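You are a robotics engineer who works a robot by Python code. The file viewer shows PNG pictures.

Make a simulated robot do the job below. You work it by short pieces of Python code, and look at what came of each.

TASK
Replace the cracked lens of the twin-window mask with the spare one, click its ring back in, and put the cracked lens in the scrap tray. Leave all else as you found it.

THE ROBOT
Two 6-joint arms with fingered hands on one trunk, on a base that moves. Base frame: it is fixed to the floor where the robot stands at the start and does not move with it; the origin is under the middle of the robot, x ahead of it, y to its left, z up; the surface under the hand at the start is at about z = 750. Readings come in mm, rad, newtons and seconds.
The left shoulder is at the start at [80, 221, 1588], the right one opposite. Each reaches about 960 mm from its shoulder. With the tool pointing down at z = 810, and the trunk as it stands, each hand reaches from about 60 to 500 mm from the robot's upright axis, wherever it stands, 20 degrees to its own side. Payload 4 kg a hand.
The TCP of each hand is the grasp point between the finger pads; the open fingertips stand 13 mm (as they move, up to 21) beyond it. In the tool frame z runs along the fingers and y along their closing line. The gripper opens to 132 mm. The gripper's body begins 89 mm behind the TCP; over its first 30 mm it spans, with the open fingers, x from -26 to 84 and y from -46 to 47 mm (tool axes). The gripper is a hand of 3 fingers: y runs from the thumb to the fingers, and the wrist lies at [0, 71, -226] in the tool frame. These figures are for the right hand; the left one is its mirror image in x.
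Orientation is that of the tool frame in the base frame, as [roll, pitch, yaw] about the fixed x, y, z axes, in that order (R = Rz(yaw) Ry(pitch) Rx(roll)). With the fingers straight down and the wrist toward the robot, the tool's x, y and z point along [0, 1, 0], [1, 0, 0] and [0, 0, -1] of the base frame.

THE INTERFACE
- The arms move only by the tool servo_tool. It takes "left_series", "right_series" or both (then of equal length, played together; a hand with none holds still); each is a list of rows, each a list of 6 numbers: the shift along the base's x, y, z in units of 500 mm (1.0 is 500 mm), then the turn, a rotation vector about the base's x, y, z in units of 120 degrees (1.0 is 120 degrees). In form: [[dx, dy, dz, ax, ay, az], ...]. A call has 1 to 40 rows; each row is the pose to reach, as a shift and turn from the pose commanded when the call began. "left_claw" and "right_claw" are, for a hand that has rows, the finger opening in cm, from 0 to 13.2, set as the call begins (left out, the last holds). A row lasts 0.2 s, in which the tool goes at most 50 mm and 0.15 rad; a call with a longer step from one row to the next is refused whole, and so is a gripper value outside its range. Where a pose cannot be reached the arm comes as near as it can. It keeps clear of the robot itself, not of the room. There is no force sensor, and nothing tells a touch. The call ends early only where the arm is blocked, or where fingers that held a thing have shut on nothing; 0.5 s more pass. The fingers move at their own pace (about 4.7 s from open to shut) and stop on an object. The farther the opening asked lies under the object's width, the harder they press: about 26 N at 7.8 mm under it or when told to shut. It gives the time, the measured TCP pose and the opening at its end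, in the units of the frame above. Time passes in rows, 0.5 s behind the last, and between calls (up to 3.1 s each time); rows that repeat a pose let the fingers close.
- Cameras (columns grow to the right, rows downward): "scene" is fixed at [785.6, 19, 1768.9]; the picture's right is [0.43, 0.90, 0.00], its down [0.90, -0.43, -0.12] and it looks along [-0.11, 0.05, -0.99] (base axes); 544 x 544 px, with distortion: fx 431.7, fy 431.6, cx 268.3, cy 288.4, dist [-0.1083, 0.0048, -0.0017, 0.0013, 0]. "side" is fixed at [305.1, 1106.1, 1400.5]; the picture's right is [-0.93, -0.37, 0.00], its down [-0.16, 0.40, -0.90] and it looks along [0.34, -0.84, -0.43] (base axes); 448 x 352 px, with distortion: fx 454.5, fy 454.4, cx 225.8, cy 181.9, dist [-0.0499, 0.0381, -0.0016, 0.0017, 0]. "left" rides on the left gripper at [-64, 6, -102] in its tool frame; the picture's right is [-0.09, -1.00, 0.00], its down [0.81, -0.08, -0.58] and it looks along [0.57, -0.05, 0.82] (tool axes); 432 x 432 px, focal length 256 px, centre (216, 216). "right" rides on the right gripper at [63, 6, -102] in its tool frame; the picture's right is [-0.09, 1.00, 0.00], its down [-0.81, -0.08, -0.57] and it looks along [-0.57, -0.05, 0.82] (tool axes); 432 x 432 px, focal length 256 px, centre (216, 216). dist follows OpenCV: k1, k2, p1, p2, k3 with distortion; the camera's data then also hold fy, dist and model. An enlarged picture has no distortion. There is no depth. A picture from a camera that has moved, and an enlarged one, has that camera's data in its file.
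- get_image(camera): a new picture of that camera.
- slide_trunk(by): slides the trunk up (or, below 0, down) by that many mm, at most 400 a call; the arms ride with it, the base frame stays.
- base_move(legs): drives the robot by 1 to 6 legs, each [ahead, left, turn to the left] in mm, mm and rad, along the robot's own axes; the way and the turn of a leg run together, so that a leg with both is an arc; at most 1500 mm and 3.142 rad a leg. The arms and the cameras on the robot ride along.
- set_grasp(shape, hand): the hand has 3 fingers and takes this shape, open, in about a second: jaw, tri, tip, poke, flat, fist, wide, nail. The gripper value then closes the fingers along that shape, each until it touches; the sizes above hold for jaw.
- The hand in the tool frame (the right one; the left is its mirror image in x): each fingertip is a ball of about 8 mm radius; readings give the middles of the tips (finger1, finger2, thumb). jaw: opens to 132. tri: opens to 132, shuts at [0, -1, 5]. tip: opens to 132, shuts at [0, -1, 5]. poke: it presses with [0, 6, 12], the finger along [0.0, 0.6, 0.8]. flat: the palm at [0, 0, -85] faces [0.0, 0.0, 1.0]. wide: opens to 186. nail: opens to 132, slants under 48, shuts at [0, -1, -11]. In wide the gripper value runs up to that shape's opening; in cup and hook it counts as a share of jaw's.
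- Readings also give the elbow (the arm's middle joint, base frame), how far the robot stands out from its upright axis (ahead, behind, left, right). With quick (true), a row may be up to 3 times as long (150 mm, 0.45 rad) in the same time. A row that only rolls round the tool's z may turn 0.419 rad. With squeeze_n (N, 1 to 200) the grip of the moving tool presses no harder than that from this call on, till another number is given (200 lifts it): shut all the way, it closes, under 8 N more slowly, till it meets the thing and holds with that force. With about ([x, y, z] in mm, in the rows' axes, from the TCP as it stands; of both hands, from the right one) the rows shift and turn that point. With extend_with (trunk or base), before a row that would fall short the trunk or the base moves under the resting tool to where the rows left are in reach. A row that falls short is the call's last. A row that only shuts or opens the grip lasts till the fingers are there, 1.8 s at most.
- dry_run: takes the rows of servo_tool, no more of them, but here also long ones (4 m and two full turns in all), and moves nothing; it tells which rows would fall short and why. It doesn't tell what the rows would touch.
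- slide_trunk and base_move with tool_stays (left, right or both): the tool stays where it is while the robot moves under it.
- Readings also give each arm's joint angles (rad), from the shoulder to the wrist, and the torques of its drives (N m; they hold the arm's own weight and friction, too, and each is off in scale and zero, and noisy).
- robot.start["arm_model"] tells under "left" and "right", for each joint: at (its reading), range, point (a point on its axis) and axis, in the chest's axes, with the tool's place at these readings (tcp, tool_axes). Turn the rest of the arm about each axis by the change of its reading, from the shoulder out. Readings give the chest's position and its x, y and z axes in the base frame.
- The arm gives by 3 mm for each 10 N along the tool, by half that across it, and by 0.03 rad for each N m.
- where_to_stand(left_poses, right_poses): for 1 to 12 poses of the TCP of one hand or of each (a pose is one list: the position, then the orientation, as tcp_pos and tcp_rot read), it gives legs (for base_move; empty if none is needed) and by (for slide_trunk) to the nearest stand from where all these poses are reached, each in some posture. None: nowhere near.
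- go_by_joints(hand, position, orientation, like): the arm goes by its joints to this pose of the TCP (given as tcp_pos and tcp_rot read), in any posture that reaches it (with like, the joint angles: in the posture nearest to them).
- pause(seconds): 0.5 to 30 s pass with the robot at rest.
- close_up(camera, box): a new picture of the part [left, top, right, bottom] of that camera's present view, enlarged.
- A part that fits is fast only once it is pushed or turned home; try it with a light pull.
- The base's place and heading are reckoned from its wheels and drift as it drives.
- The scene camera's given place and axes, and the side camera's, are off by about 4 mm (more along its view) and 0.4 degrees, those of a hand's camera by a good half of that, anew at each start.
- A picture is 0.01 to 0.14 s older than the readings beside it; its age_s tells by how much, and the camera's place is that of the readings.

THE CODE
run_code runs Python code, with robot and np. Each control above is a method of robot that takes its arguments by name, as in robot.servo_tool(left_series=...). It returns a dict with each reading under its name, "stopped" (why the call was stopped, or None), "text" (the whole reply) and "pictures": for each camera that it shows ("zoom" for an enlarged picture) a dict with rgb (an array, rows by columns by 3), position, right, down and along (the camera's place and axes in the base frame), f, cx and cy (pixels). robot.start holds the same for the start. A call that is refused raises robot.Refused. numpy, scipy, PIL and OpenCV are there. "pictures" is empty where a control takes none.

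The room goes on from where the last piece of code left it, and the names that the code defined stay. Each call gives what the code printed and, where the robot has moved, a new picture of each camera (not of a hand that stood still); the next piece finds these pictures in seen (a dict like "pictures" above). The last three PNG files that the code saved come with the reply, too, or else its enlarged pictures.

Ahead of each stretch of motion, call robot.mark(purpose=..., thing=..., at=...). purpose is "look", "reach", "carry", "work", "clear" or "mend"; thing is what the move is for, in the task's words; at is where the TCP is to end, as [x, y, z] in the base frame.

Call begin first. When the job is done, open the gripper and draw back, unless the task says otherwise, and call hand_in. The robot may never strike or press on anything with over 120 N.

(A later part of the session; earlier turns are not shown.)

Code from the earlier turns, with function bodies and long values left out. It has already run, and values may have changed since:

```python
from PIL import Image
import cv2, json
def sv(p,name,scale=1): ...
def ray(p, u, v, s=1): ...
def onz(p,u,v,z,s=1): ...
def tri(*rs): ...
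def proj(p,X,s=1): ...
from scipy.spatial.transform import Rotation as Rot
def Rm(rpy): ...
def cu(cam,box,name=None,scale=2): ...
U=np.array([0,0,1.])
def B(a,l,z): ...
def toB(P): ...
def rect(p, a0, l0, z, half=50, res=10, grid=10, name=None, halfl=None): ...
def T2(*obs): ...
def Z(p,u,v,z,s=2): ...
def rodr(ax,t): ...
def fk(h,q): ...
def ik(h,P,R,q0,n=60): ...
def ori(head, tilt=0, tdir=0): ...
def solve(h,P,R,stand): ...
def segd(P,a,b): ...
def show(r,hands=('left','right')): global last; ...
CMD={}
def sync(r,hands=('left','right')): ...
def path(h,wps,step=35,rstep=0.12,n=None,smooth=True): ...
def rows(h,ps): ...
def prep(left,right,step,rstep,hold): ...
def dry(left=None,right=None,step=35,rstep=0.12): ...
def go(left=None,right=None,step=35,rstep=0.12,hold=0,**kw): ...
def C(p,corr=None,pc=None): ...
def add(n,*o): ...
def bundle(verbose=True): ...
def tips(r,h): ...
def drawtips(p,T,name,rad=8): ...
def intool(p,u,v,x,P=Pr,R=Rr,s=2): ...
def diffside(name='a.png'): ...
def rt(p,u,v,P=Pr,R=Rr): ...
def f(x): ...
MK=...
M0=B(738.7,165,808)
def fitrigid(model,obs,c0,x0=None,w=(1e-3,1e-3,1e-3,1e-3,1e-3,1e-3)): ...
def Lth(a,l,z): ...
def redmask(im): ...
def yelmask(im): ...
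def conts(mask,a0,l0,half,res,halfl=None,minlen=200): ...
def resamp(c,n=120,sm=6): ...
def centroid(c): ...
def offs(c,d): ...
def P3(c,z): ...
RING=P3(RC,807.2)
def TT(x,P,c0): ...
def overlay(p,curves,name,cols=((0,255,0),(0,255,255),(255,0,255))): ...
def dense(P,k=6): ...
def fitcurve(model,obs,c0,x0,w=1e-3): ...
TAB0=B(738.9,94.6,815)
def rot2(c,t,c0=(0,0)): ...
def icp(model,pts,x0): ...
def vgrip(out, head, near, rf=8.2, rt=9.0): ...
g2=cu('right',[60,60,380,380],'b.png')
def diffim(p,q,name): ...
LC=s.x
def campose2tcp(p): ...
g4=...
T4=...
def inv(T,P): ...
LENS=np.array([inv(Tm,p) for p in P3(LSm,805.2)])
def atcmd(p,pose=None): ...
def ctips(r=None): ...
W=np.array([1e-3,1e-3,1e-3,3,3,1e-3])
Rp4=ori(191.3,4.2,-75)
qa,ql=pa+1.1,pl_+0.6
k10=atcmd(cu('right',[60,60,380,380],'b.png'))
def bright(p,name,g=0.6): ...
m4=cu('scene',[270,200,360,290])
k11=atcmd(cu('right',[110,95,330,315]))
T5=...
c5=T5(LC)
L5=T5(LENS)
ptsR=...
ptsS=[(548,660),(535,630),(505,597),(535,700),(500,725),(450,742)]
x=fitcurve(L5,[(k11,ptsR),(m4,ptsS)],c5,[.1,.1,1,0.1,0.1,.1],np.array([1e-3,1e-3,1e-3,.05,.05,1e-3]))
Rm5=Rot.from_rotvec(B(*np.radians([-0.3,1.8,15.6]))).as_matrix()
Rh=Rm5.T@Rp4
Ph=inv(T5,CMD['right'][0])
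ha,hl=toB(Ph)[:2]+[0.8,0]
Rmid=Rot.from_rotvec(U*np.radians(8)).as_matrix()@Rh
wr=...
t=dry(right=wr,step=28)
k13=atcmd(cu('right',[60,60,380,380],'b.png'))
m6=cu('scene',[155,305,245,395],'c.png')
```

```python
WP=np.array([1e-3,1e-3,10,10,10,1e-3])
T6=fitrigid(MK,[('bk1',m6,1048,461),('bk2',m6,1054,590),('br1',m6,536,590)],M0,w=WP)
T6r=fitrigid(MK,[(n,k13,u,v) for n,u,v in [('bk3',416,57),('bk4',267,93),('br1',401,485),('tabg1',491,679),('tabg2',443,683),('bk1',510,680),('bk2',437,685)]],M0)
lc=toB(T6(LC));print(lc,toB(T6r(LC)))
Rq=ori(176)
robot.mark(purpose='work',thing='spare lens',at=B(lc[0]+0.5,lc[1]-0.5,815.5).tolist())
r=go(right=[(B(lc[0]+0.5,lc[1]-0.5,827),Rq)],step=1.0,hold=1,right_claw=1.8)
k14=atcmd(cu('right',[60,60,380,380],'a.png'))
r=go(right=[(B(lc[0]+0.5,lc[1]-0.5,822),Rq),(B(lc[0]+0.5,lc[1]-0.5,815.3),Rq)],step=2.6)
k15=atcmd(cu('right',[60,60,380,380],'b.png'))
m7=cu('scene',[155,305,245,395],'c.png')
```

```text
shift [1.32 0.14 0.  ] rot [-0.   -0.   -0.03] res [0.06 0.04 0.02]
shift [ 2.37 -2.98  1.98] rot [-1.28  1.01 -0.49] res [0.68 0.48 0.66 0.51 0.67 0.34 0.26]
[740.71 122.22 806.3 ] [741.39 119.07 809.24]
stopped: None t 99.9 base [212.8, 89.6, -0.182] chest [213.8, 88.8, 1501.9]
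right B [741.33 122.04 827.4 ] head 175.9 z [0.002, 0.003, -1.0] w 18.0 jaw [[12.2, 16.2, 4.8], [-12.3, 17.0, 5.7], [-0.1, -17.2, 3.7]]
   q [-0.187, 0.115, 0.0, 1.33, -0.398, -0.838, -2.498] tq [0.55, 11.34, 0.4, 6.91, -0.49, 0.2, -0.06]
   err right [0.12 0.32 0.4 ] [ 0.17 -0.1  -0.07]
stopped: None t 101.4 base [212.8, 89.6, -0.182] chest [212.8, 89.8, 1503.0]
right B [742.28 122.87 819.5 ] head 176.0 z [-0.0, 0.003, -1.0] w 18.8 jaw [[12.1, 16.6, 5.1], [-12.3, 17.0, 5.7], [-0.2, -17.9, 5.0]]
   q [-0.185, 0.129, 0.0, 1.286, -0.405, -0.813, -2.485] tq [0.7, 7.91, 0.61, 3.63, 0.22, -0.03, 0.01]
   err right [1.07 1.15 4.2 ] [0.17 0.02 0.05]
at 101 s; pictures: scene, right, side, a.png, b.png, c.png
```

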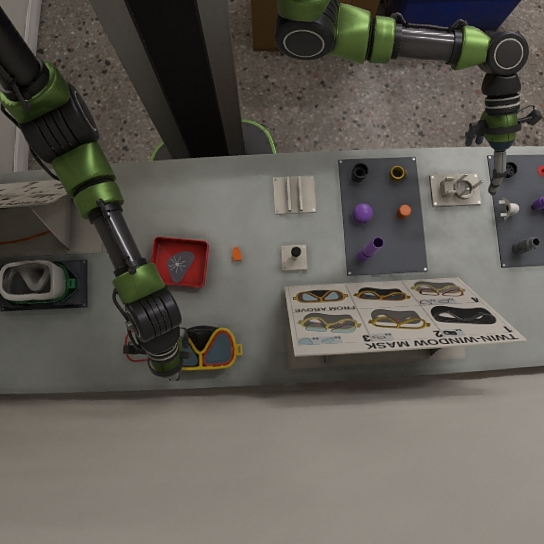

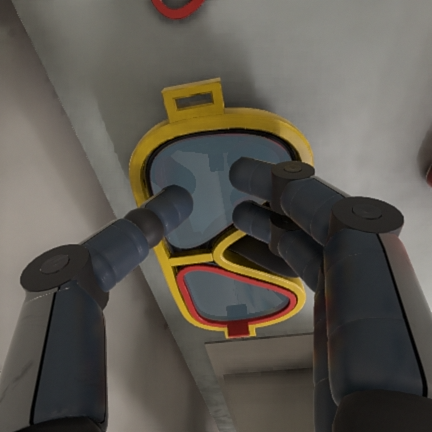

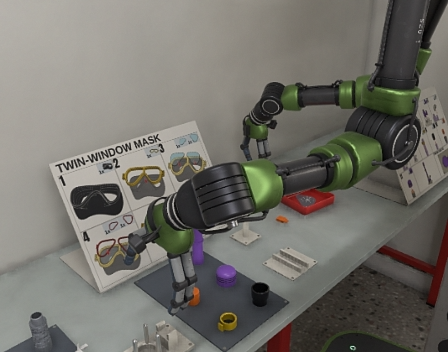

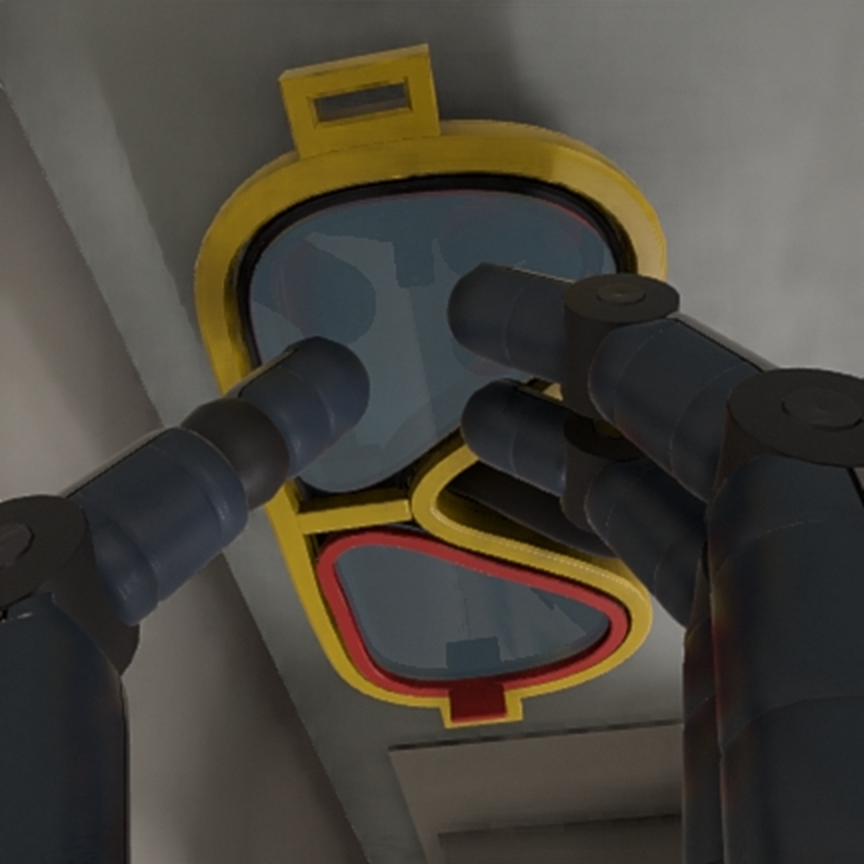

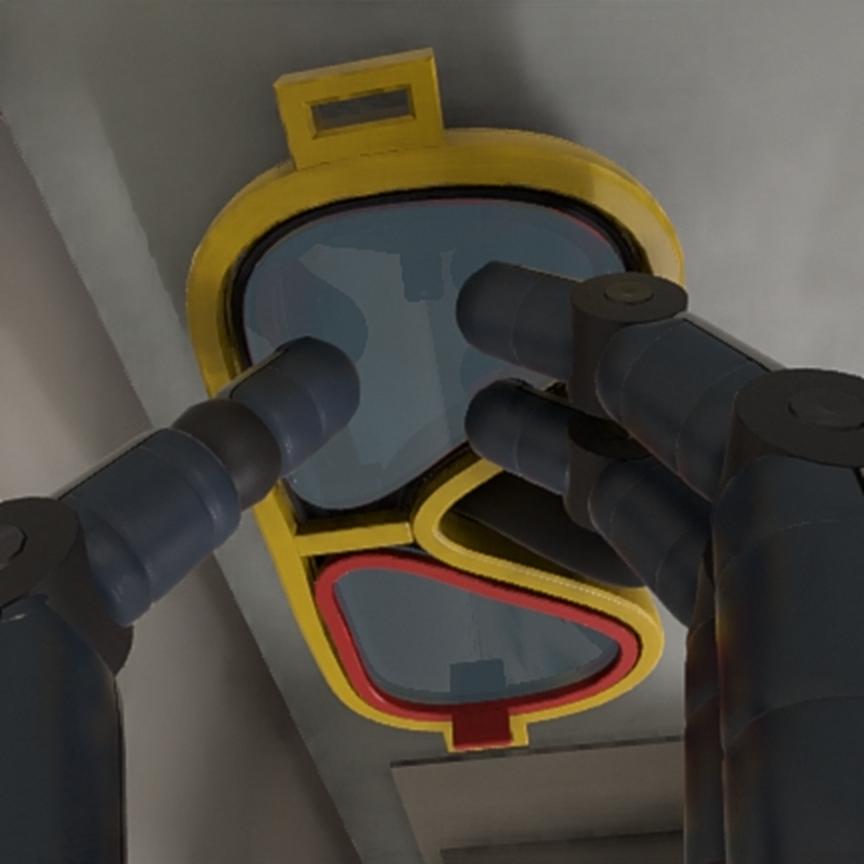

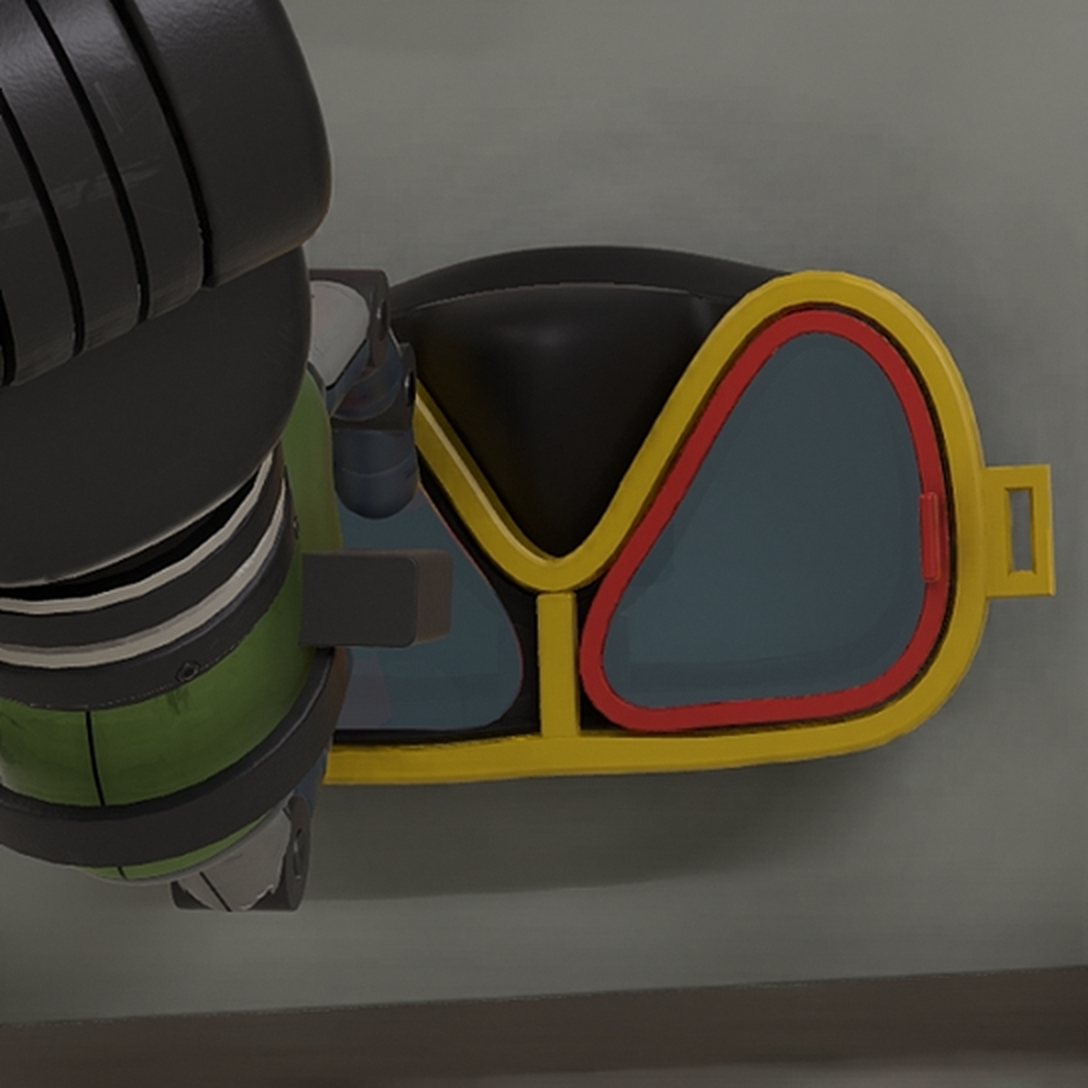

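```python
def ywarp(p,q,init):
    # homography from p to q using only the yellow frame round this window
    def ym(x):
        im=np.asarray(x['rgb']).astype(np.float32);m=np.clip(((im[...,1]-im[...,2])/(im[...,1]+im[...,2]+20)-0.08)*5,0,1);return cv2.GaussianBlur(m,(0,0),1.2)
    H,_=cv2.findHomography(np.float32([a for a,b in init])/2,np.float32([b for a,b in init])/2)
    mk=np.zeros((432,432),np.uint8);mk[20:290]=255;mk[165:270,:150]=0;mk[130:290,235:]=0
    cc,H=cv2.findTransformECC(ym(p),ym(q),H.astype(np.float32),cv2.MOTION_HOMOGRAPHY,(3,200,1e-6),mk,1);print(cc)
    return cv2.warpPerspective(np.asarray(q['rgb']).astype(np.uint8),H,(432,432),flags=cv2.INTER_CUBIC|cv2.WARP_INVERSE_MAP)
w=ywarp(g2,k15,[((411,122),(433,49)),((239,161),(273,82)),((394,593),(412,524)),((271,605),(294,537)),((518,797),(529,744)),((435,801),(446,750))])
a=np.asarray(g2['rgb']).astype(np.uint8)
o=np.hstack([a[110:330,70:350],w[110:330,70:350]]);Image.fromarray((255*(o/255.)**0.65).astype(np.uint8)).resize((1680,660),Image.LANCZOS).save('a.png')
```

```text
0.9854888834390648
at 101 s; pictures: a.png
```

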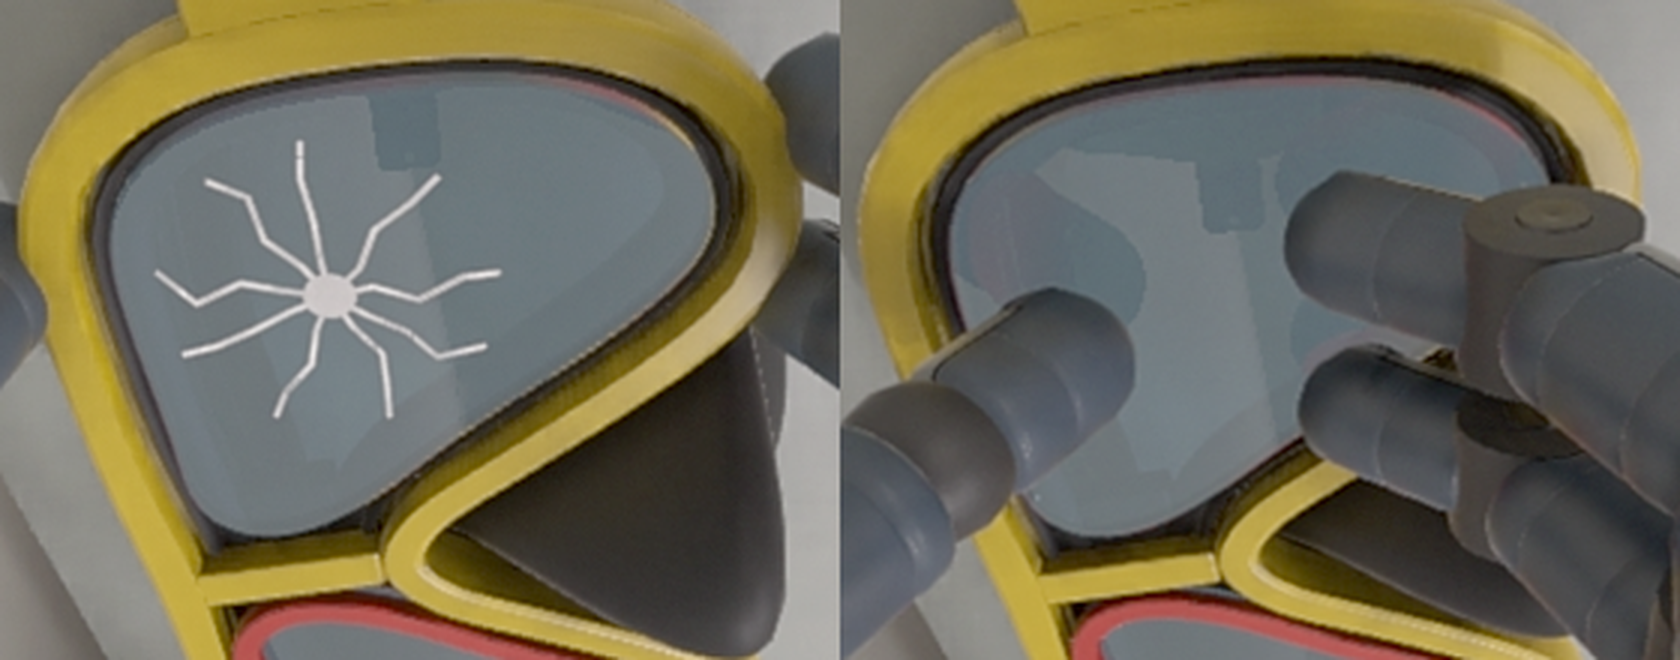

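```python
Rk=ori(92,10,-88)
wr=[(B(741,121.7,832),None),(B(739,70,845),ori(150,3,-88)),(B(735,-15,825),ori(100,9,-88)),(B(735,-21.5,782),Rk)]
wl=[(B(500,630,950),ori(172,16,200)),(B(580,400,925),ori(150,12,165)),Lth(722,205,880)]
t=dry(wl,wr,step=40)
if t.startswith('every row'):
    robot.mark(purpose='reach',thing='ring of the cracked lens',at=B(735,-21.5,766).tolist())
    r=go(wl,wr,step=40,right_claw=1.4)
    n1=atcmd(cu('right',[150,40,400,290],'b.png'))
    m8=cu('scene',[105,305,195,395],'c.png')
    s9=cu('side',[215,130,310,205],'a.png')
```

```text
every row is in reach
left fingertips at the last pose, as now bent (base frame): [[709.0, 30.0, 862.0], [687.0, 21.0, 862.0], [745.0, -91.0, 880.0]]
right fingertips at the last pose, as now bent (base frame): [[665.0, -283.0, 780.0], [688.0, -291.0, 780.0], [664.0, -319.0, 775.0]]
stopped: None t 106.5 base [212.8, 89.6, -0.182] chest [215.3, 85.8, 1502.7]
left B [677.76 249.91 876.5 ] head 134.9 z [0.094, -0.101, -0.99] w 111.6 jaw [[-12.4, 62.8, 4.5], [12.0, 62.8, 4.8], [0.2, -64.6, 3.9]]
   q [-0.387, 0.103, 0.0, 1.456, 0.576, -0.908, 2.325] tq [1.31, 9.99, 0.73, 7.81, 0.39, 0.22, -0.02]
right B [735.2  -21.12 781.6 ] head 92.1 z [-0.006, 0.174, -0.985] w 14.8 jaw [[11.7, 14.7, 5.2], [-11.8, 14.7, 5.0], [0.0, -15.5, 4.5]]
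   q [0.11, 0.248, 0.0, 1.045, -0.534, -1.361, -1.372] tq [0.52, 12.61, 0.67, 6.43, -0.47, -0.27, -0.11]
   err left [0.34 0.33 0.61] [-0.16  0.24 -0.09]
   err right [ 0.2   0.38 -0.4 ] [0.  0.  0.1]
at 106 s; pictures: scene, right, left, side, b.png, c.png, a.png
```

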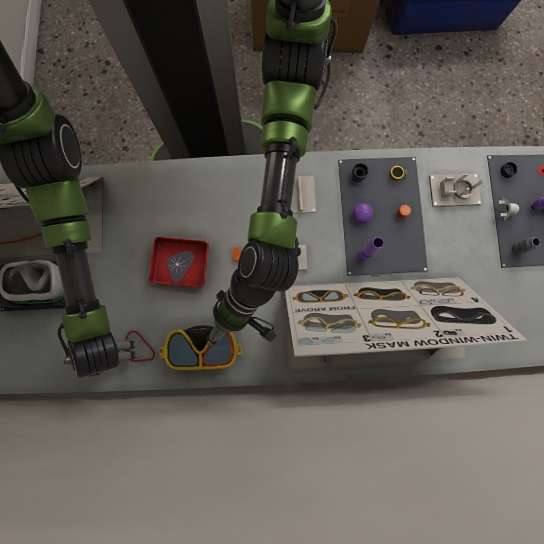

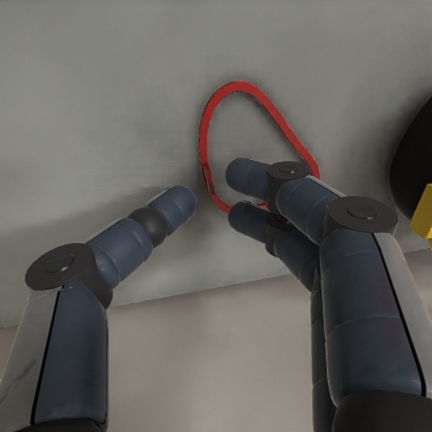

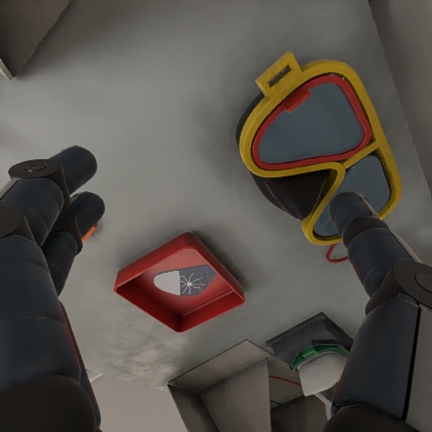

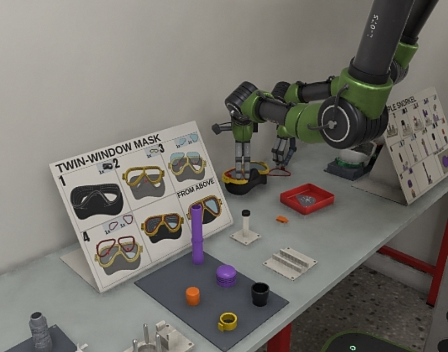

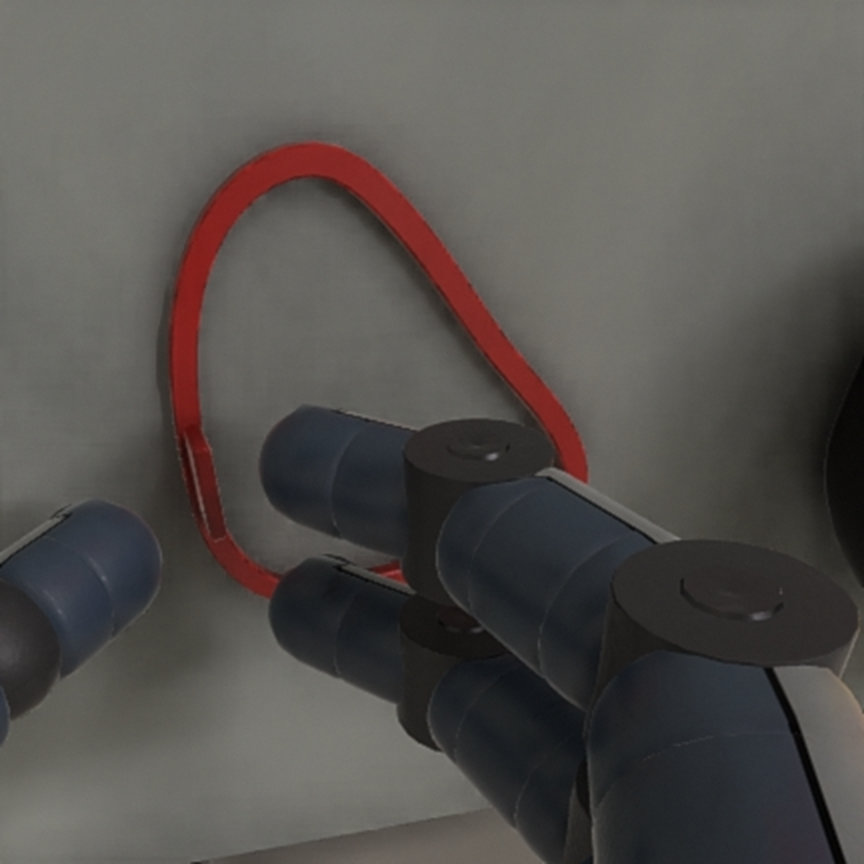

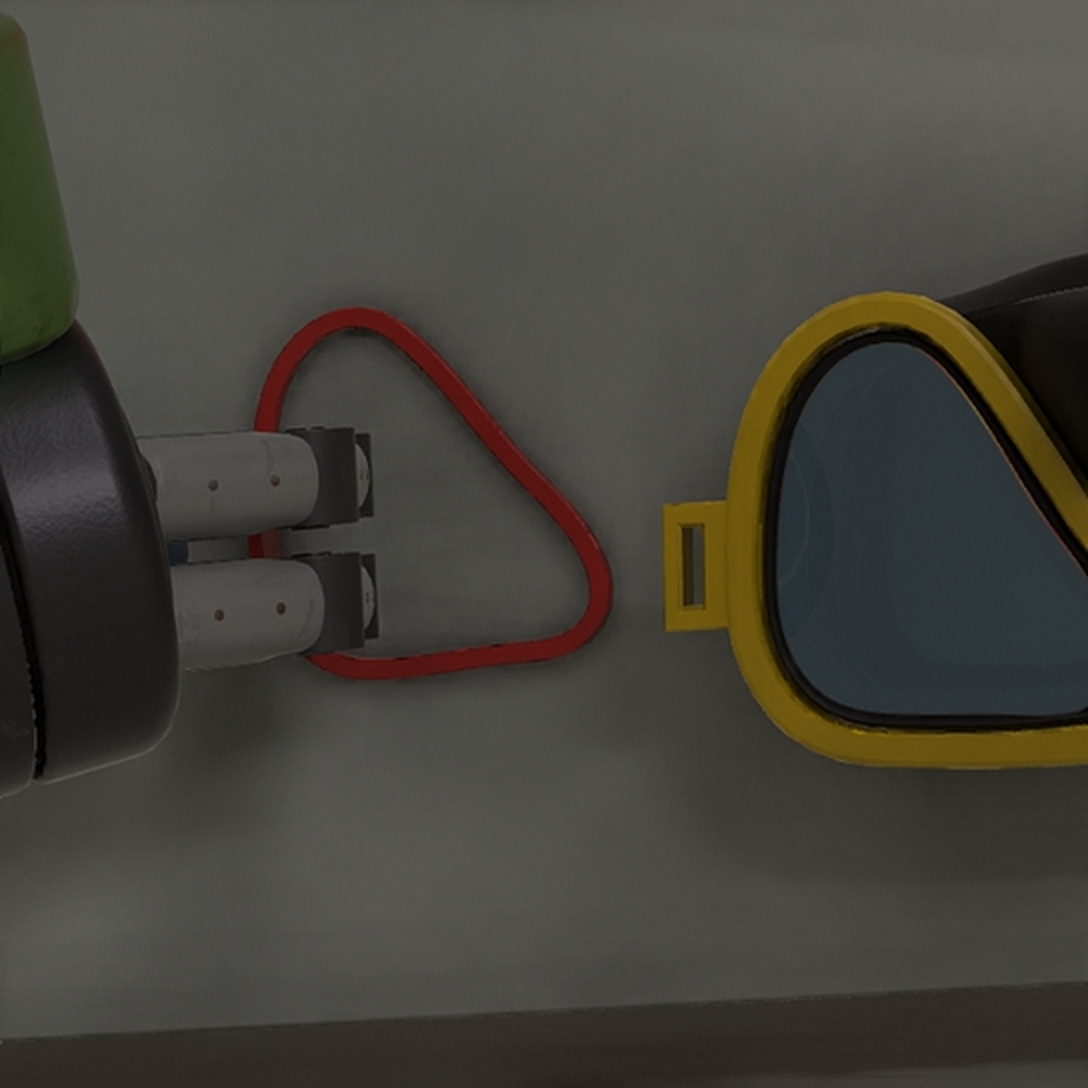

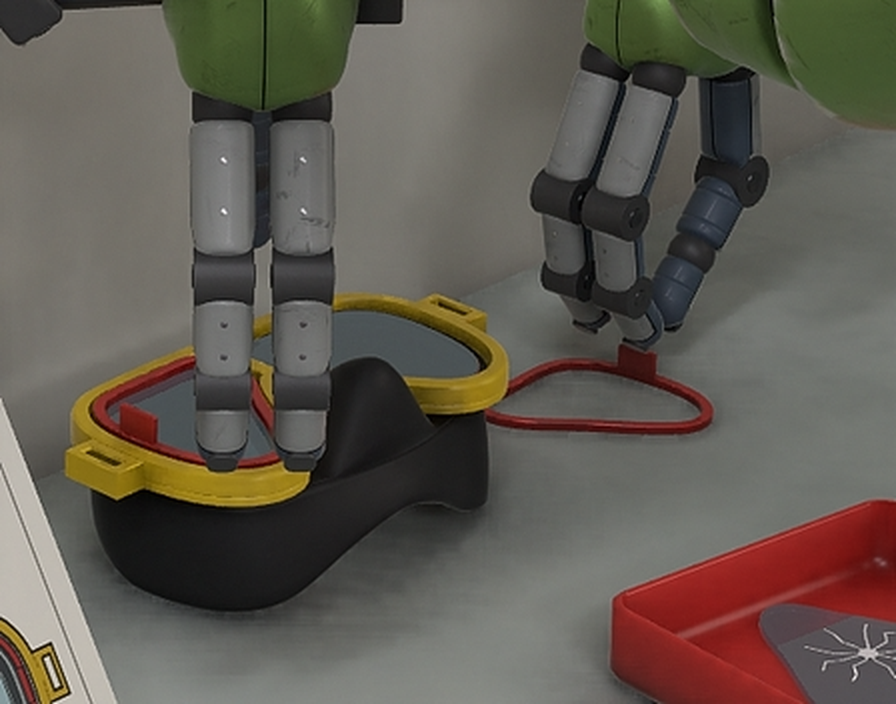

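```python
pS=[(267,415),(295,345),(358,318),(420,352),(500,445),(575,522),(601,585),(570,641),(480,657),(375,669),(330,662)]
pSide=[(545,368),(600,366),(675,384),(707,412),(660,428),(570,425),(510,417)]
pR=[(186,400),(190,290),(225,205),(310,160),(385,200),(460,295),(540,400),(573,465),(235,562),(262,585)]
xa=fitcurve(RING,[(m8,pS),(s9,pSide)],TAB0,[-4,-115,-53,0.1,0.1,3],W)
xb=fitcurve(RING,[(n1,pR)],TAB0,[-4,-115,xa[2],0.01,0.01,3],np.array([1e-3,1e-3,1e-3,3,3,1e-3]))
print(toB(TT(xa,TAB0,TAB0)),toB(TT(xb,TAB0,TAB0)))
print(Z(n1,195,450,764.5),Z(n1,213,541,764.5))
overlay(n1,[TT(xa,RING,TAB0),TT(xb,RING,TAB0),TT(xb,np.array([MK['tabc1'],MK['tabc2']]),TAB0)],'a.png')
```

```text
[  -7.35 -113.1   -54.03    0.1     0.08    7.11] [0.28 0.7  0.05 0.16 0.14 0.42 0.06 0.04 0.09 0.15 0.45 0.21 0.62 0.63 0.85 0.63 0.72 0.9 ]
[  -5.51 -113.72  -53.03   -0.      0.01    6.62] [0.11 0.11 0.16 0.02 0.06 0.11 0.1  0.24 0.13 0.2 ]
[731.55 -18.5  760.97] [733.39 -19.12 761.97]
[725.3 -21.2 764.5] [740.7 -19.6 764.5]
at 106 s; pictures: a.png
```

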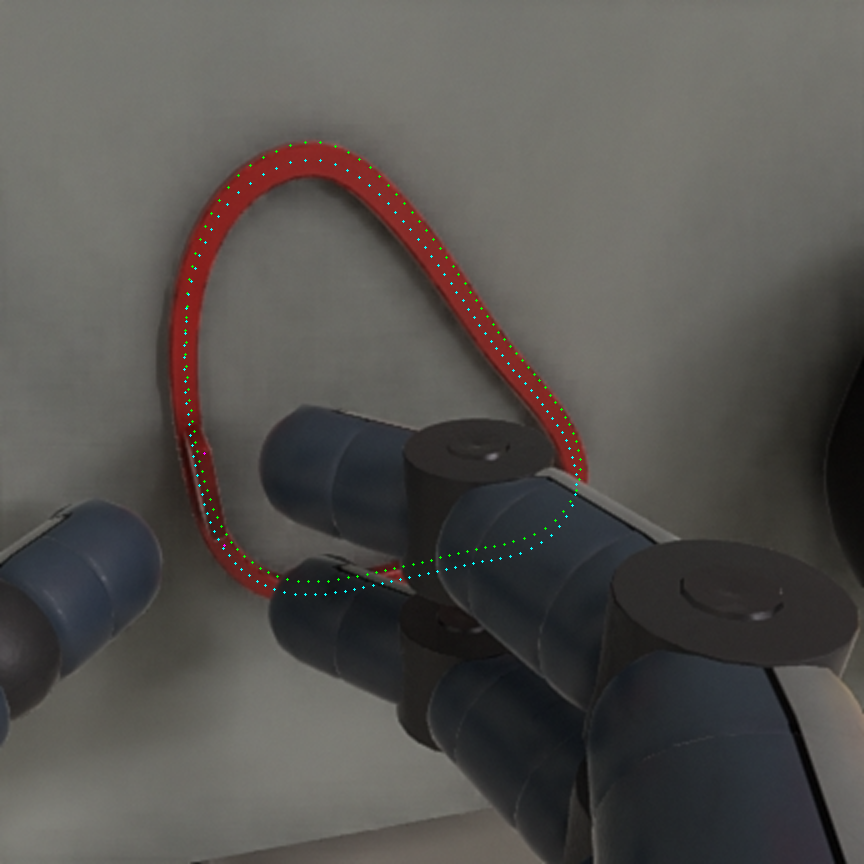

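```python
Rk=ori(96.7,6,-83.3)
r=go(right=[(B(733.2,-20.6,772),Rk),(B(733.2,-20.6,766.8),Rk)],step=10,rstep=.06)
n2=atcmd(cu('right',[150,40,400,290],'a.png'))
r=go(right=[(B(733.2,-20.6,765.2),Rk)],step=.9,hold=4,right_claw=0,squeeze_n=12)
n3=atcmd(cu('right',[150,40,400,290],'b.png'))
cu('side',[255,150,305,190],'c.png');
```

```text
stopped: None t 107.5 base [212.8, 89.6, -0.182] chest [215.6, 85.6, 1502.7]
right B [733.17 -20.67 767.3 ] head 96.8 z [-0.015, 0.106, -0.994] w 14.8 jaw [[11.7, 14.7, 5.2], [-11.8, 14.7, 5.0], [0.0, -15.5, 4.5]]
   q [0.072, 0.264, 0.0, 0.967, -0.618, -1.3, -1.358] tq [0.77, 12.78, 0.41, 5.95, -0.62, -0.15, -0.05]
   err right [-0.03 -0.07  0.5 ] [0.15 0.13 0.15]
stopped: None t 109.7 base [212.8, 89.6, -0.182] chest [215.3, 86.0, 1502.7]
right B [733.38 -21.44 765.6 ] head 96.8 z [-0.015, 0.106, -0.994] w 0.0 jaw [[12.6, 6.6, 4.2], [-12.0, 6.3, 5.2], [0.3, -7.5, 3.1]]
   q [0.072, 0.265, 0.0, 0.958, -0.62, -1.297, -1.356] tq [1.32, 11.92, 0.56, 5.71, -0.54, -0.2, -0.16]
   err right [ 0.18 -0.84  0.4 ] [0.15 0.13 0.15]
at 110 s; pictures: scene, right, side, a.png, b.png, c.png
```

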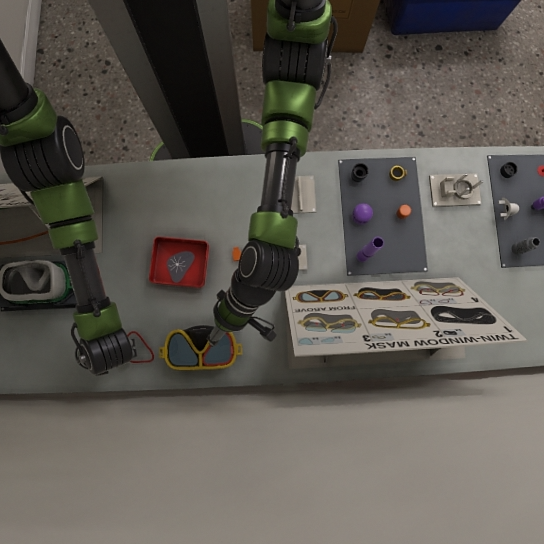

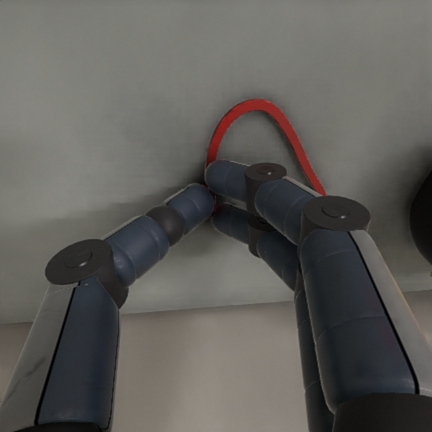

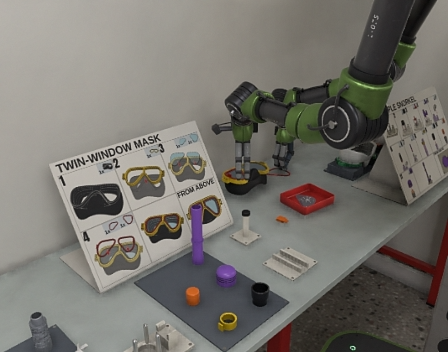

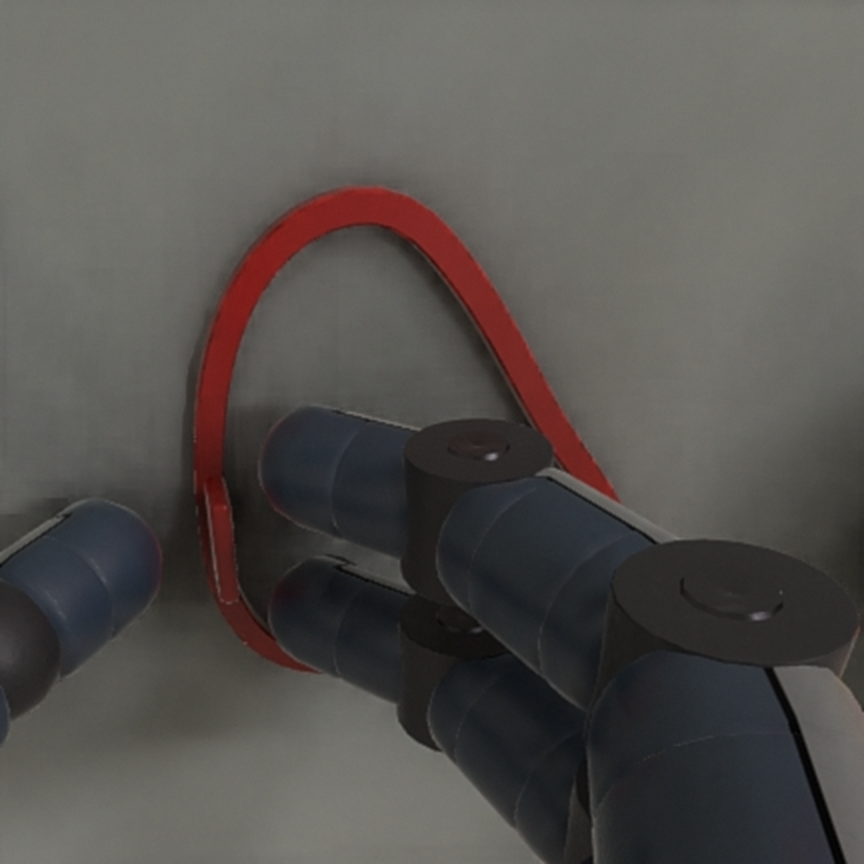

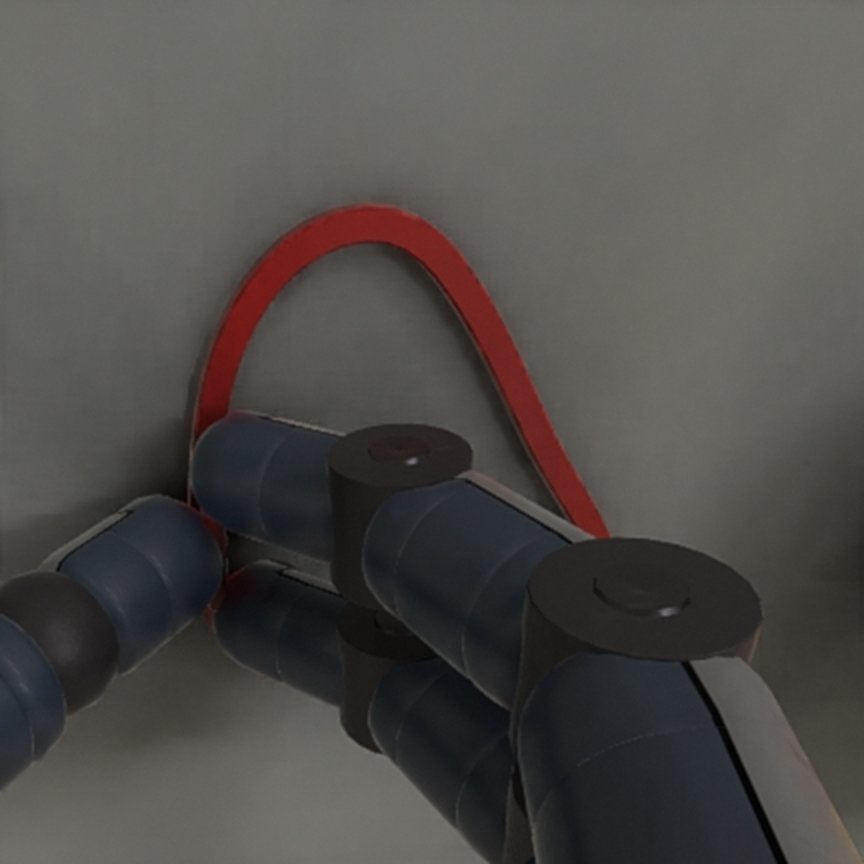

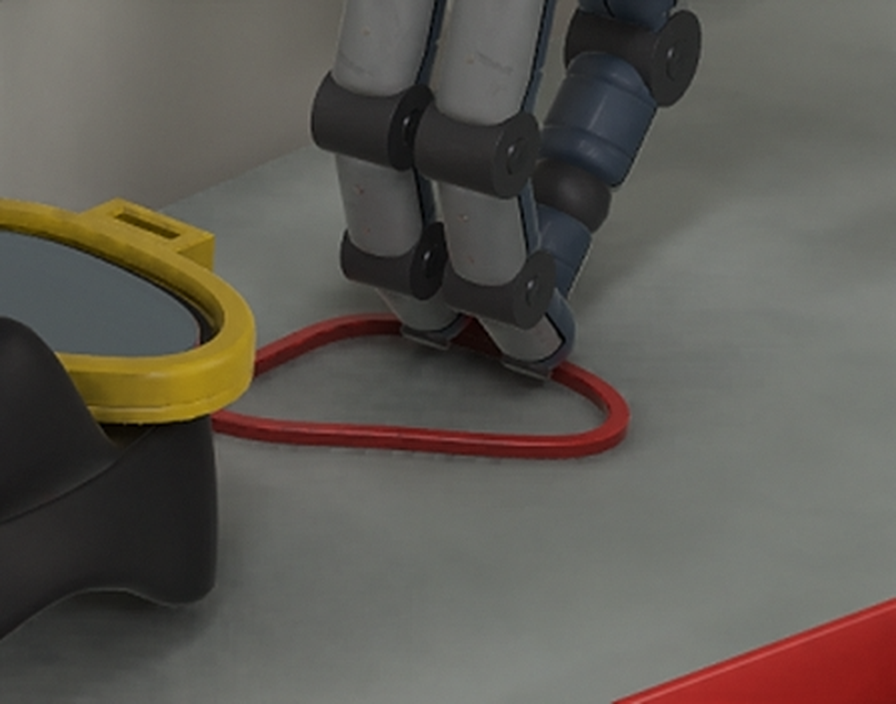

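```python
Rk2=ori(91.5,6,-88.5)
robot.mark(purpose='carry',thing='ring of the cracked lens',at=B(741,93,821).tolist())
r=go(right=[(B(733.2,-20.6,773),None),(B(734,-18,832),None),(B(738,40,850),ori(93,6,-87)),(B(741,88,842),Rk2),(B(741,93,834),Rk2)],step=30)
n4=atcmd(cu('right',[150,40,400,290],'b.png'))
m9=cu('scene',[155,305,245,395],'c.png')
s10=cu('side',[225,140,290,195],'a.png');
```

```text
stopped: None t 112.0 base [212.8, 89.6, -0.182] chest [215.7, 86.1, 1502.7]
right B [740.39  92.92 834.9 ] head 91.5 z [0.001, 0.106, -0.994] w 1.1 jaw [[12.6, 6.6, 4.2], [-11.6, 5.8, 3.9], [0.3, -7.5, 3.1]]
   q [-0.161, 0.311, 0.0, 1.112, -0.557, -1.63, -1.197] tq [0.61, 14.22, 0.45, 6.52, -0.49, -0.18, -0.11]
   err right [-0.61 -0.08  0.9 ] [ 0.11 -0.23  0.02]
at 112 s; pictures: scene, right, side, b.png, c.png, a.png
```

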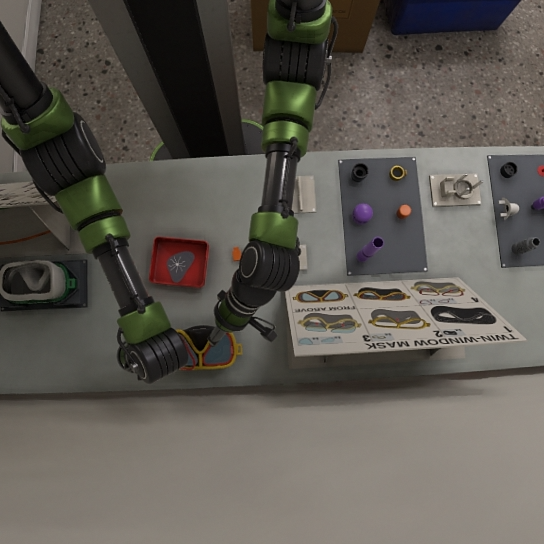

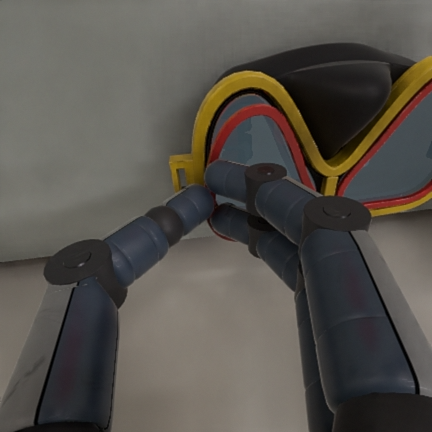

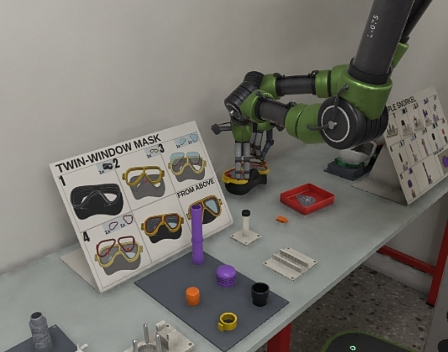

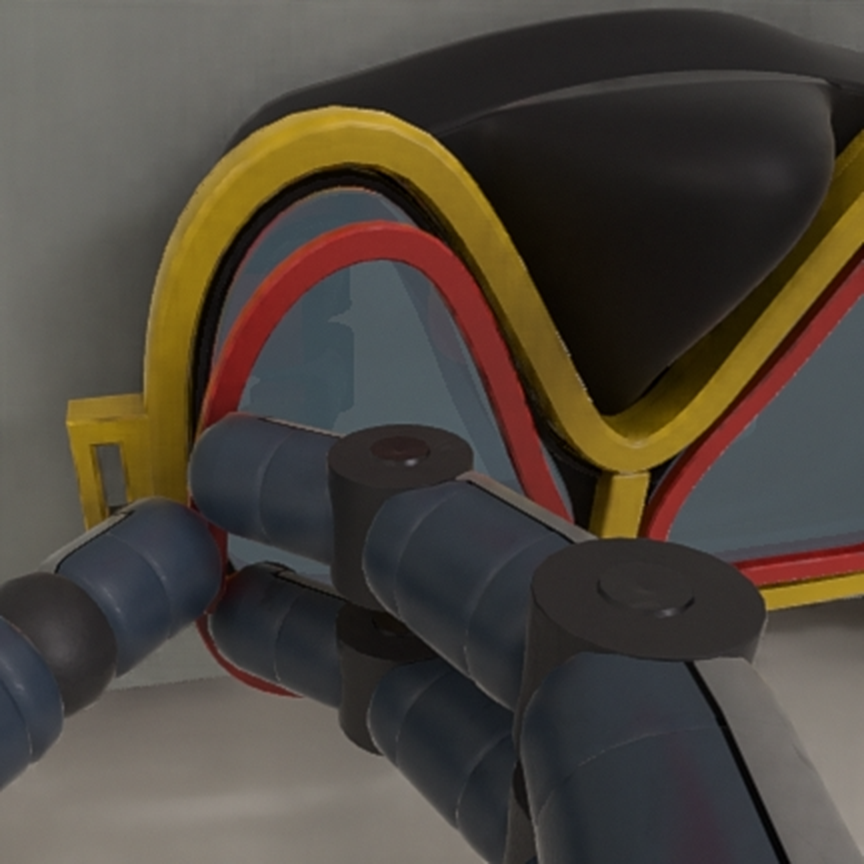

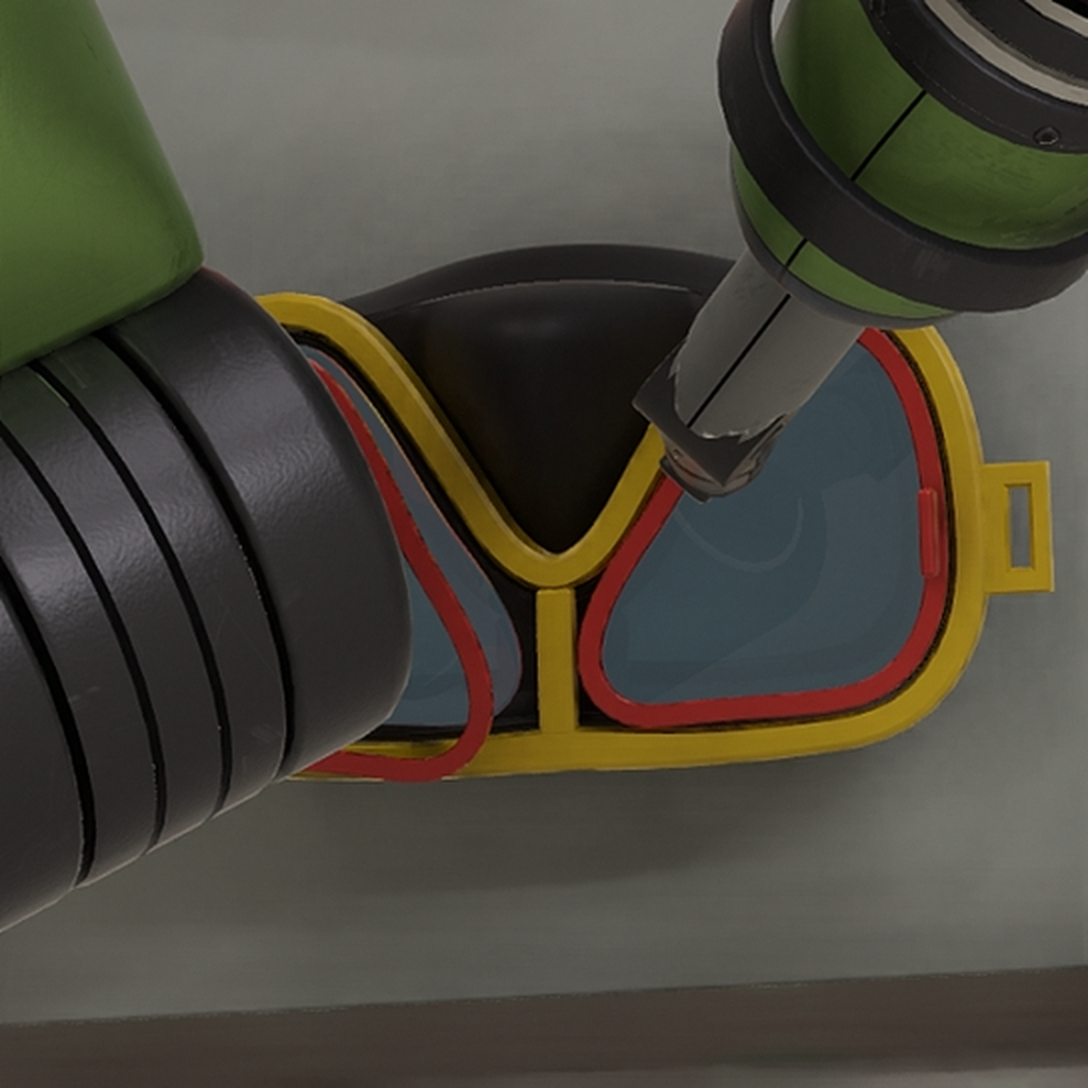

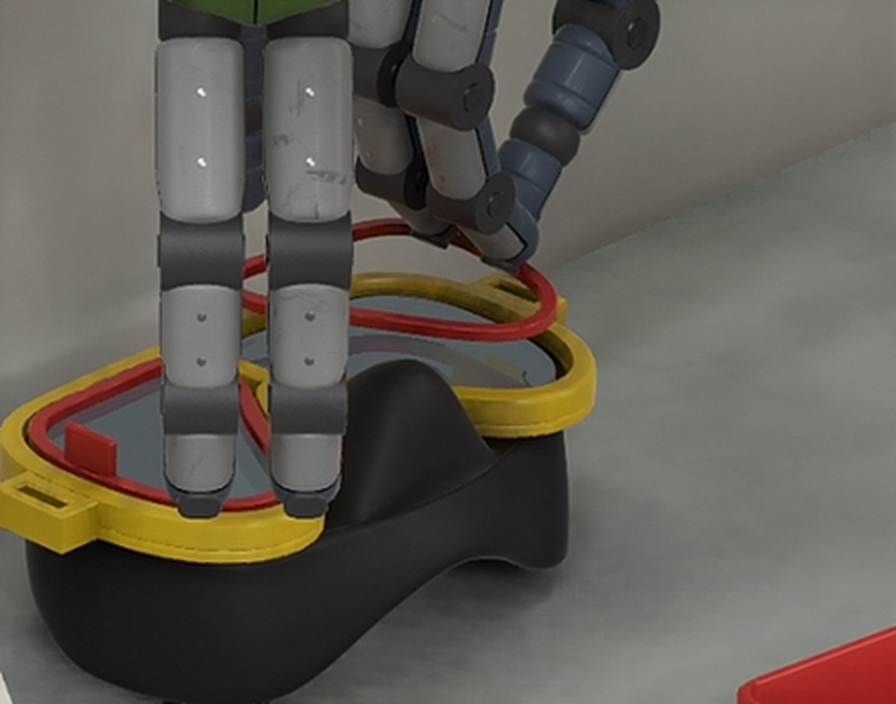

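```python
T7=fitrigid(MK,[('bk1',m9,1048,461),('bk2',m9,1054,590),('br1',m9,536,590),('bk3',m8,663,505),('bk4',m8,666,632)],M0,w=WP)
T7r=fitrigid(MK,[('bk3',n4,66,423),('br1',n4,596,477)],M0,x0=[1.3,0,0,0,0,0],w=np.array([1e-3,1e-3,10,10,10,10]))
dR=T7(M0)-T7r(M0);n4c=dict(n4);n4c['position']=n4['position']+dR
pS=[(385,490),(412,540),(448,600),(473,660),(482,710),(460,757),(420,769),(365,765)]
pSide=[(255,266),(365,231),(400,228),(533,279),(549,305),(525,327),(470,331),(400,323),(360,318),(255,301)]
pR=[(222,405),(250,325),(310,260),(385,241),(445,270),(490,350),(520,440),(548,510)]
x1=fitcurve(RING,[(m9,pS),(s10,pSide)],TAB0,[3,-1,16,0.1,0.1,-7],np.array([1e-3,1e-3,1e-3,.05,.05,1e-3]))
x2=fitcurve(RING,[(m9,pS),(s10,pSide),(n4c,pR)],TAB0,x1,np.array([1e-3,1e-3,1e-3,.05,.05,1e-3]))
n5=atcmd(cu('right',[150,40,400,290]));diffim(n3,n5,'c.png')
overlay(n4c,[TT(x1,RING,TAB0),TT(x2,RING,TAB0),T7(RING)],'a.png');overlay(s10,[TT(x1,RING,TAB0),TT(x2,RING,TAB0),T7(RING)],'b.png')
```

```text
shift [ 1.5  0.2 -0. ] rot [0.   0.   0.11] res [0.01 0.13 0.2  0.08 0.27]
shift [ 1.84 -1.24 -0.01] rot [ 0.  0. -0.] res [1.8  2.09]
[ 2.33 -1.62 15.01 -2.51 -0.61 -7.05] [0.41 0.14 0.39 0.31 0.21 0.15 0.31 0.05 0.1  0.07 0.07 0.12 0.33 0.28 0.09 0.15 0.3  0.21]
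[ 1.76 -0.95 15.54 -2.81 -0.17 -8.07] [1.08 0.4  0.15 0.43 0.32 0.17 0.54 0.11 0.03 0.08 0.17 0.13 0.15 0.17 0.25 0.27 0.39 0.22 0.79 0.17 0.19 0.49 0.06 0.42 0.34 0.48]
at 112 s; pictures: c.png, a.png, b.png
```

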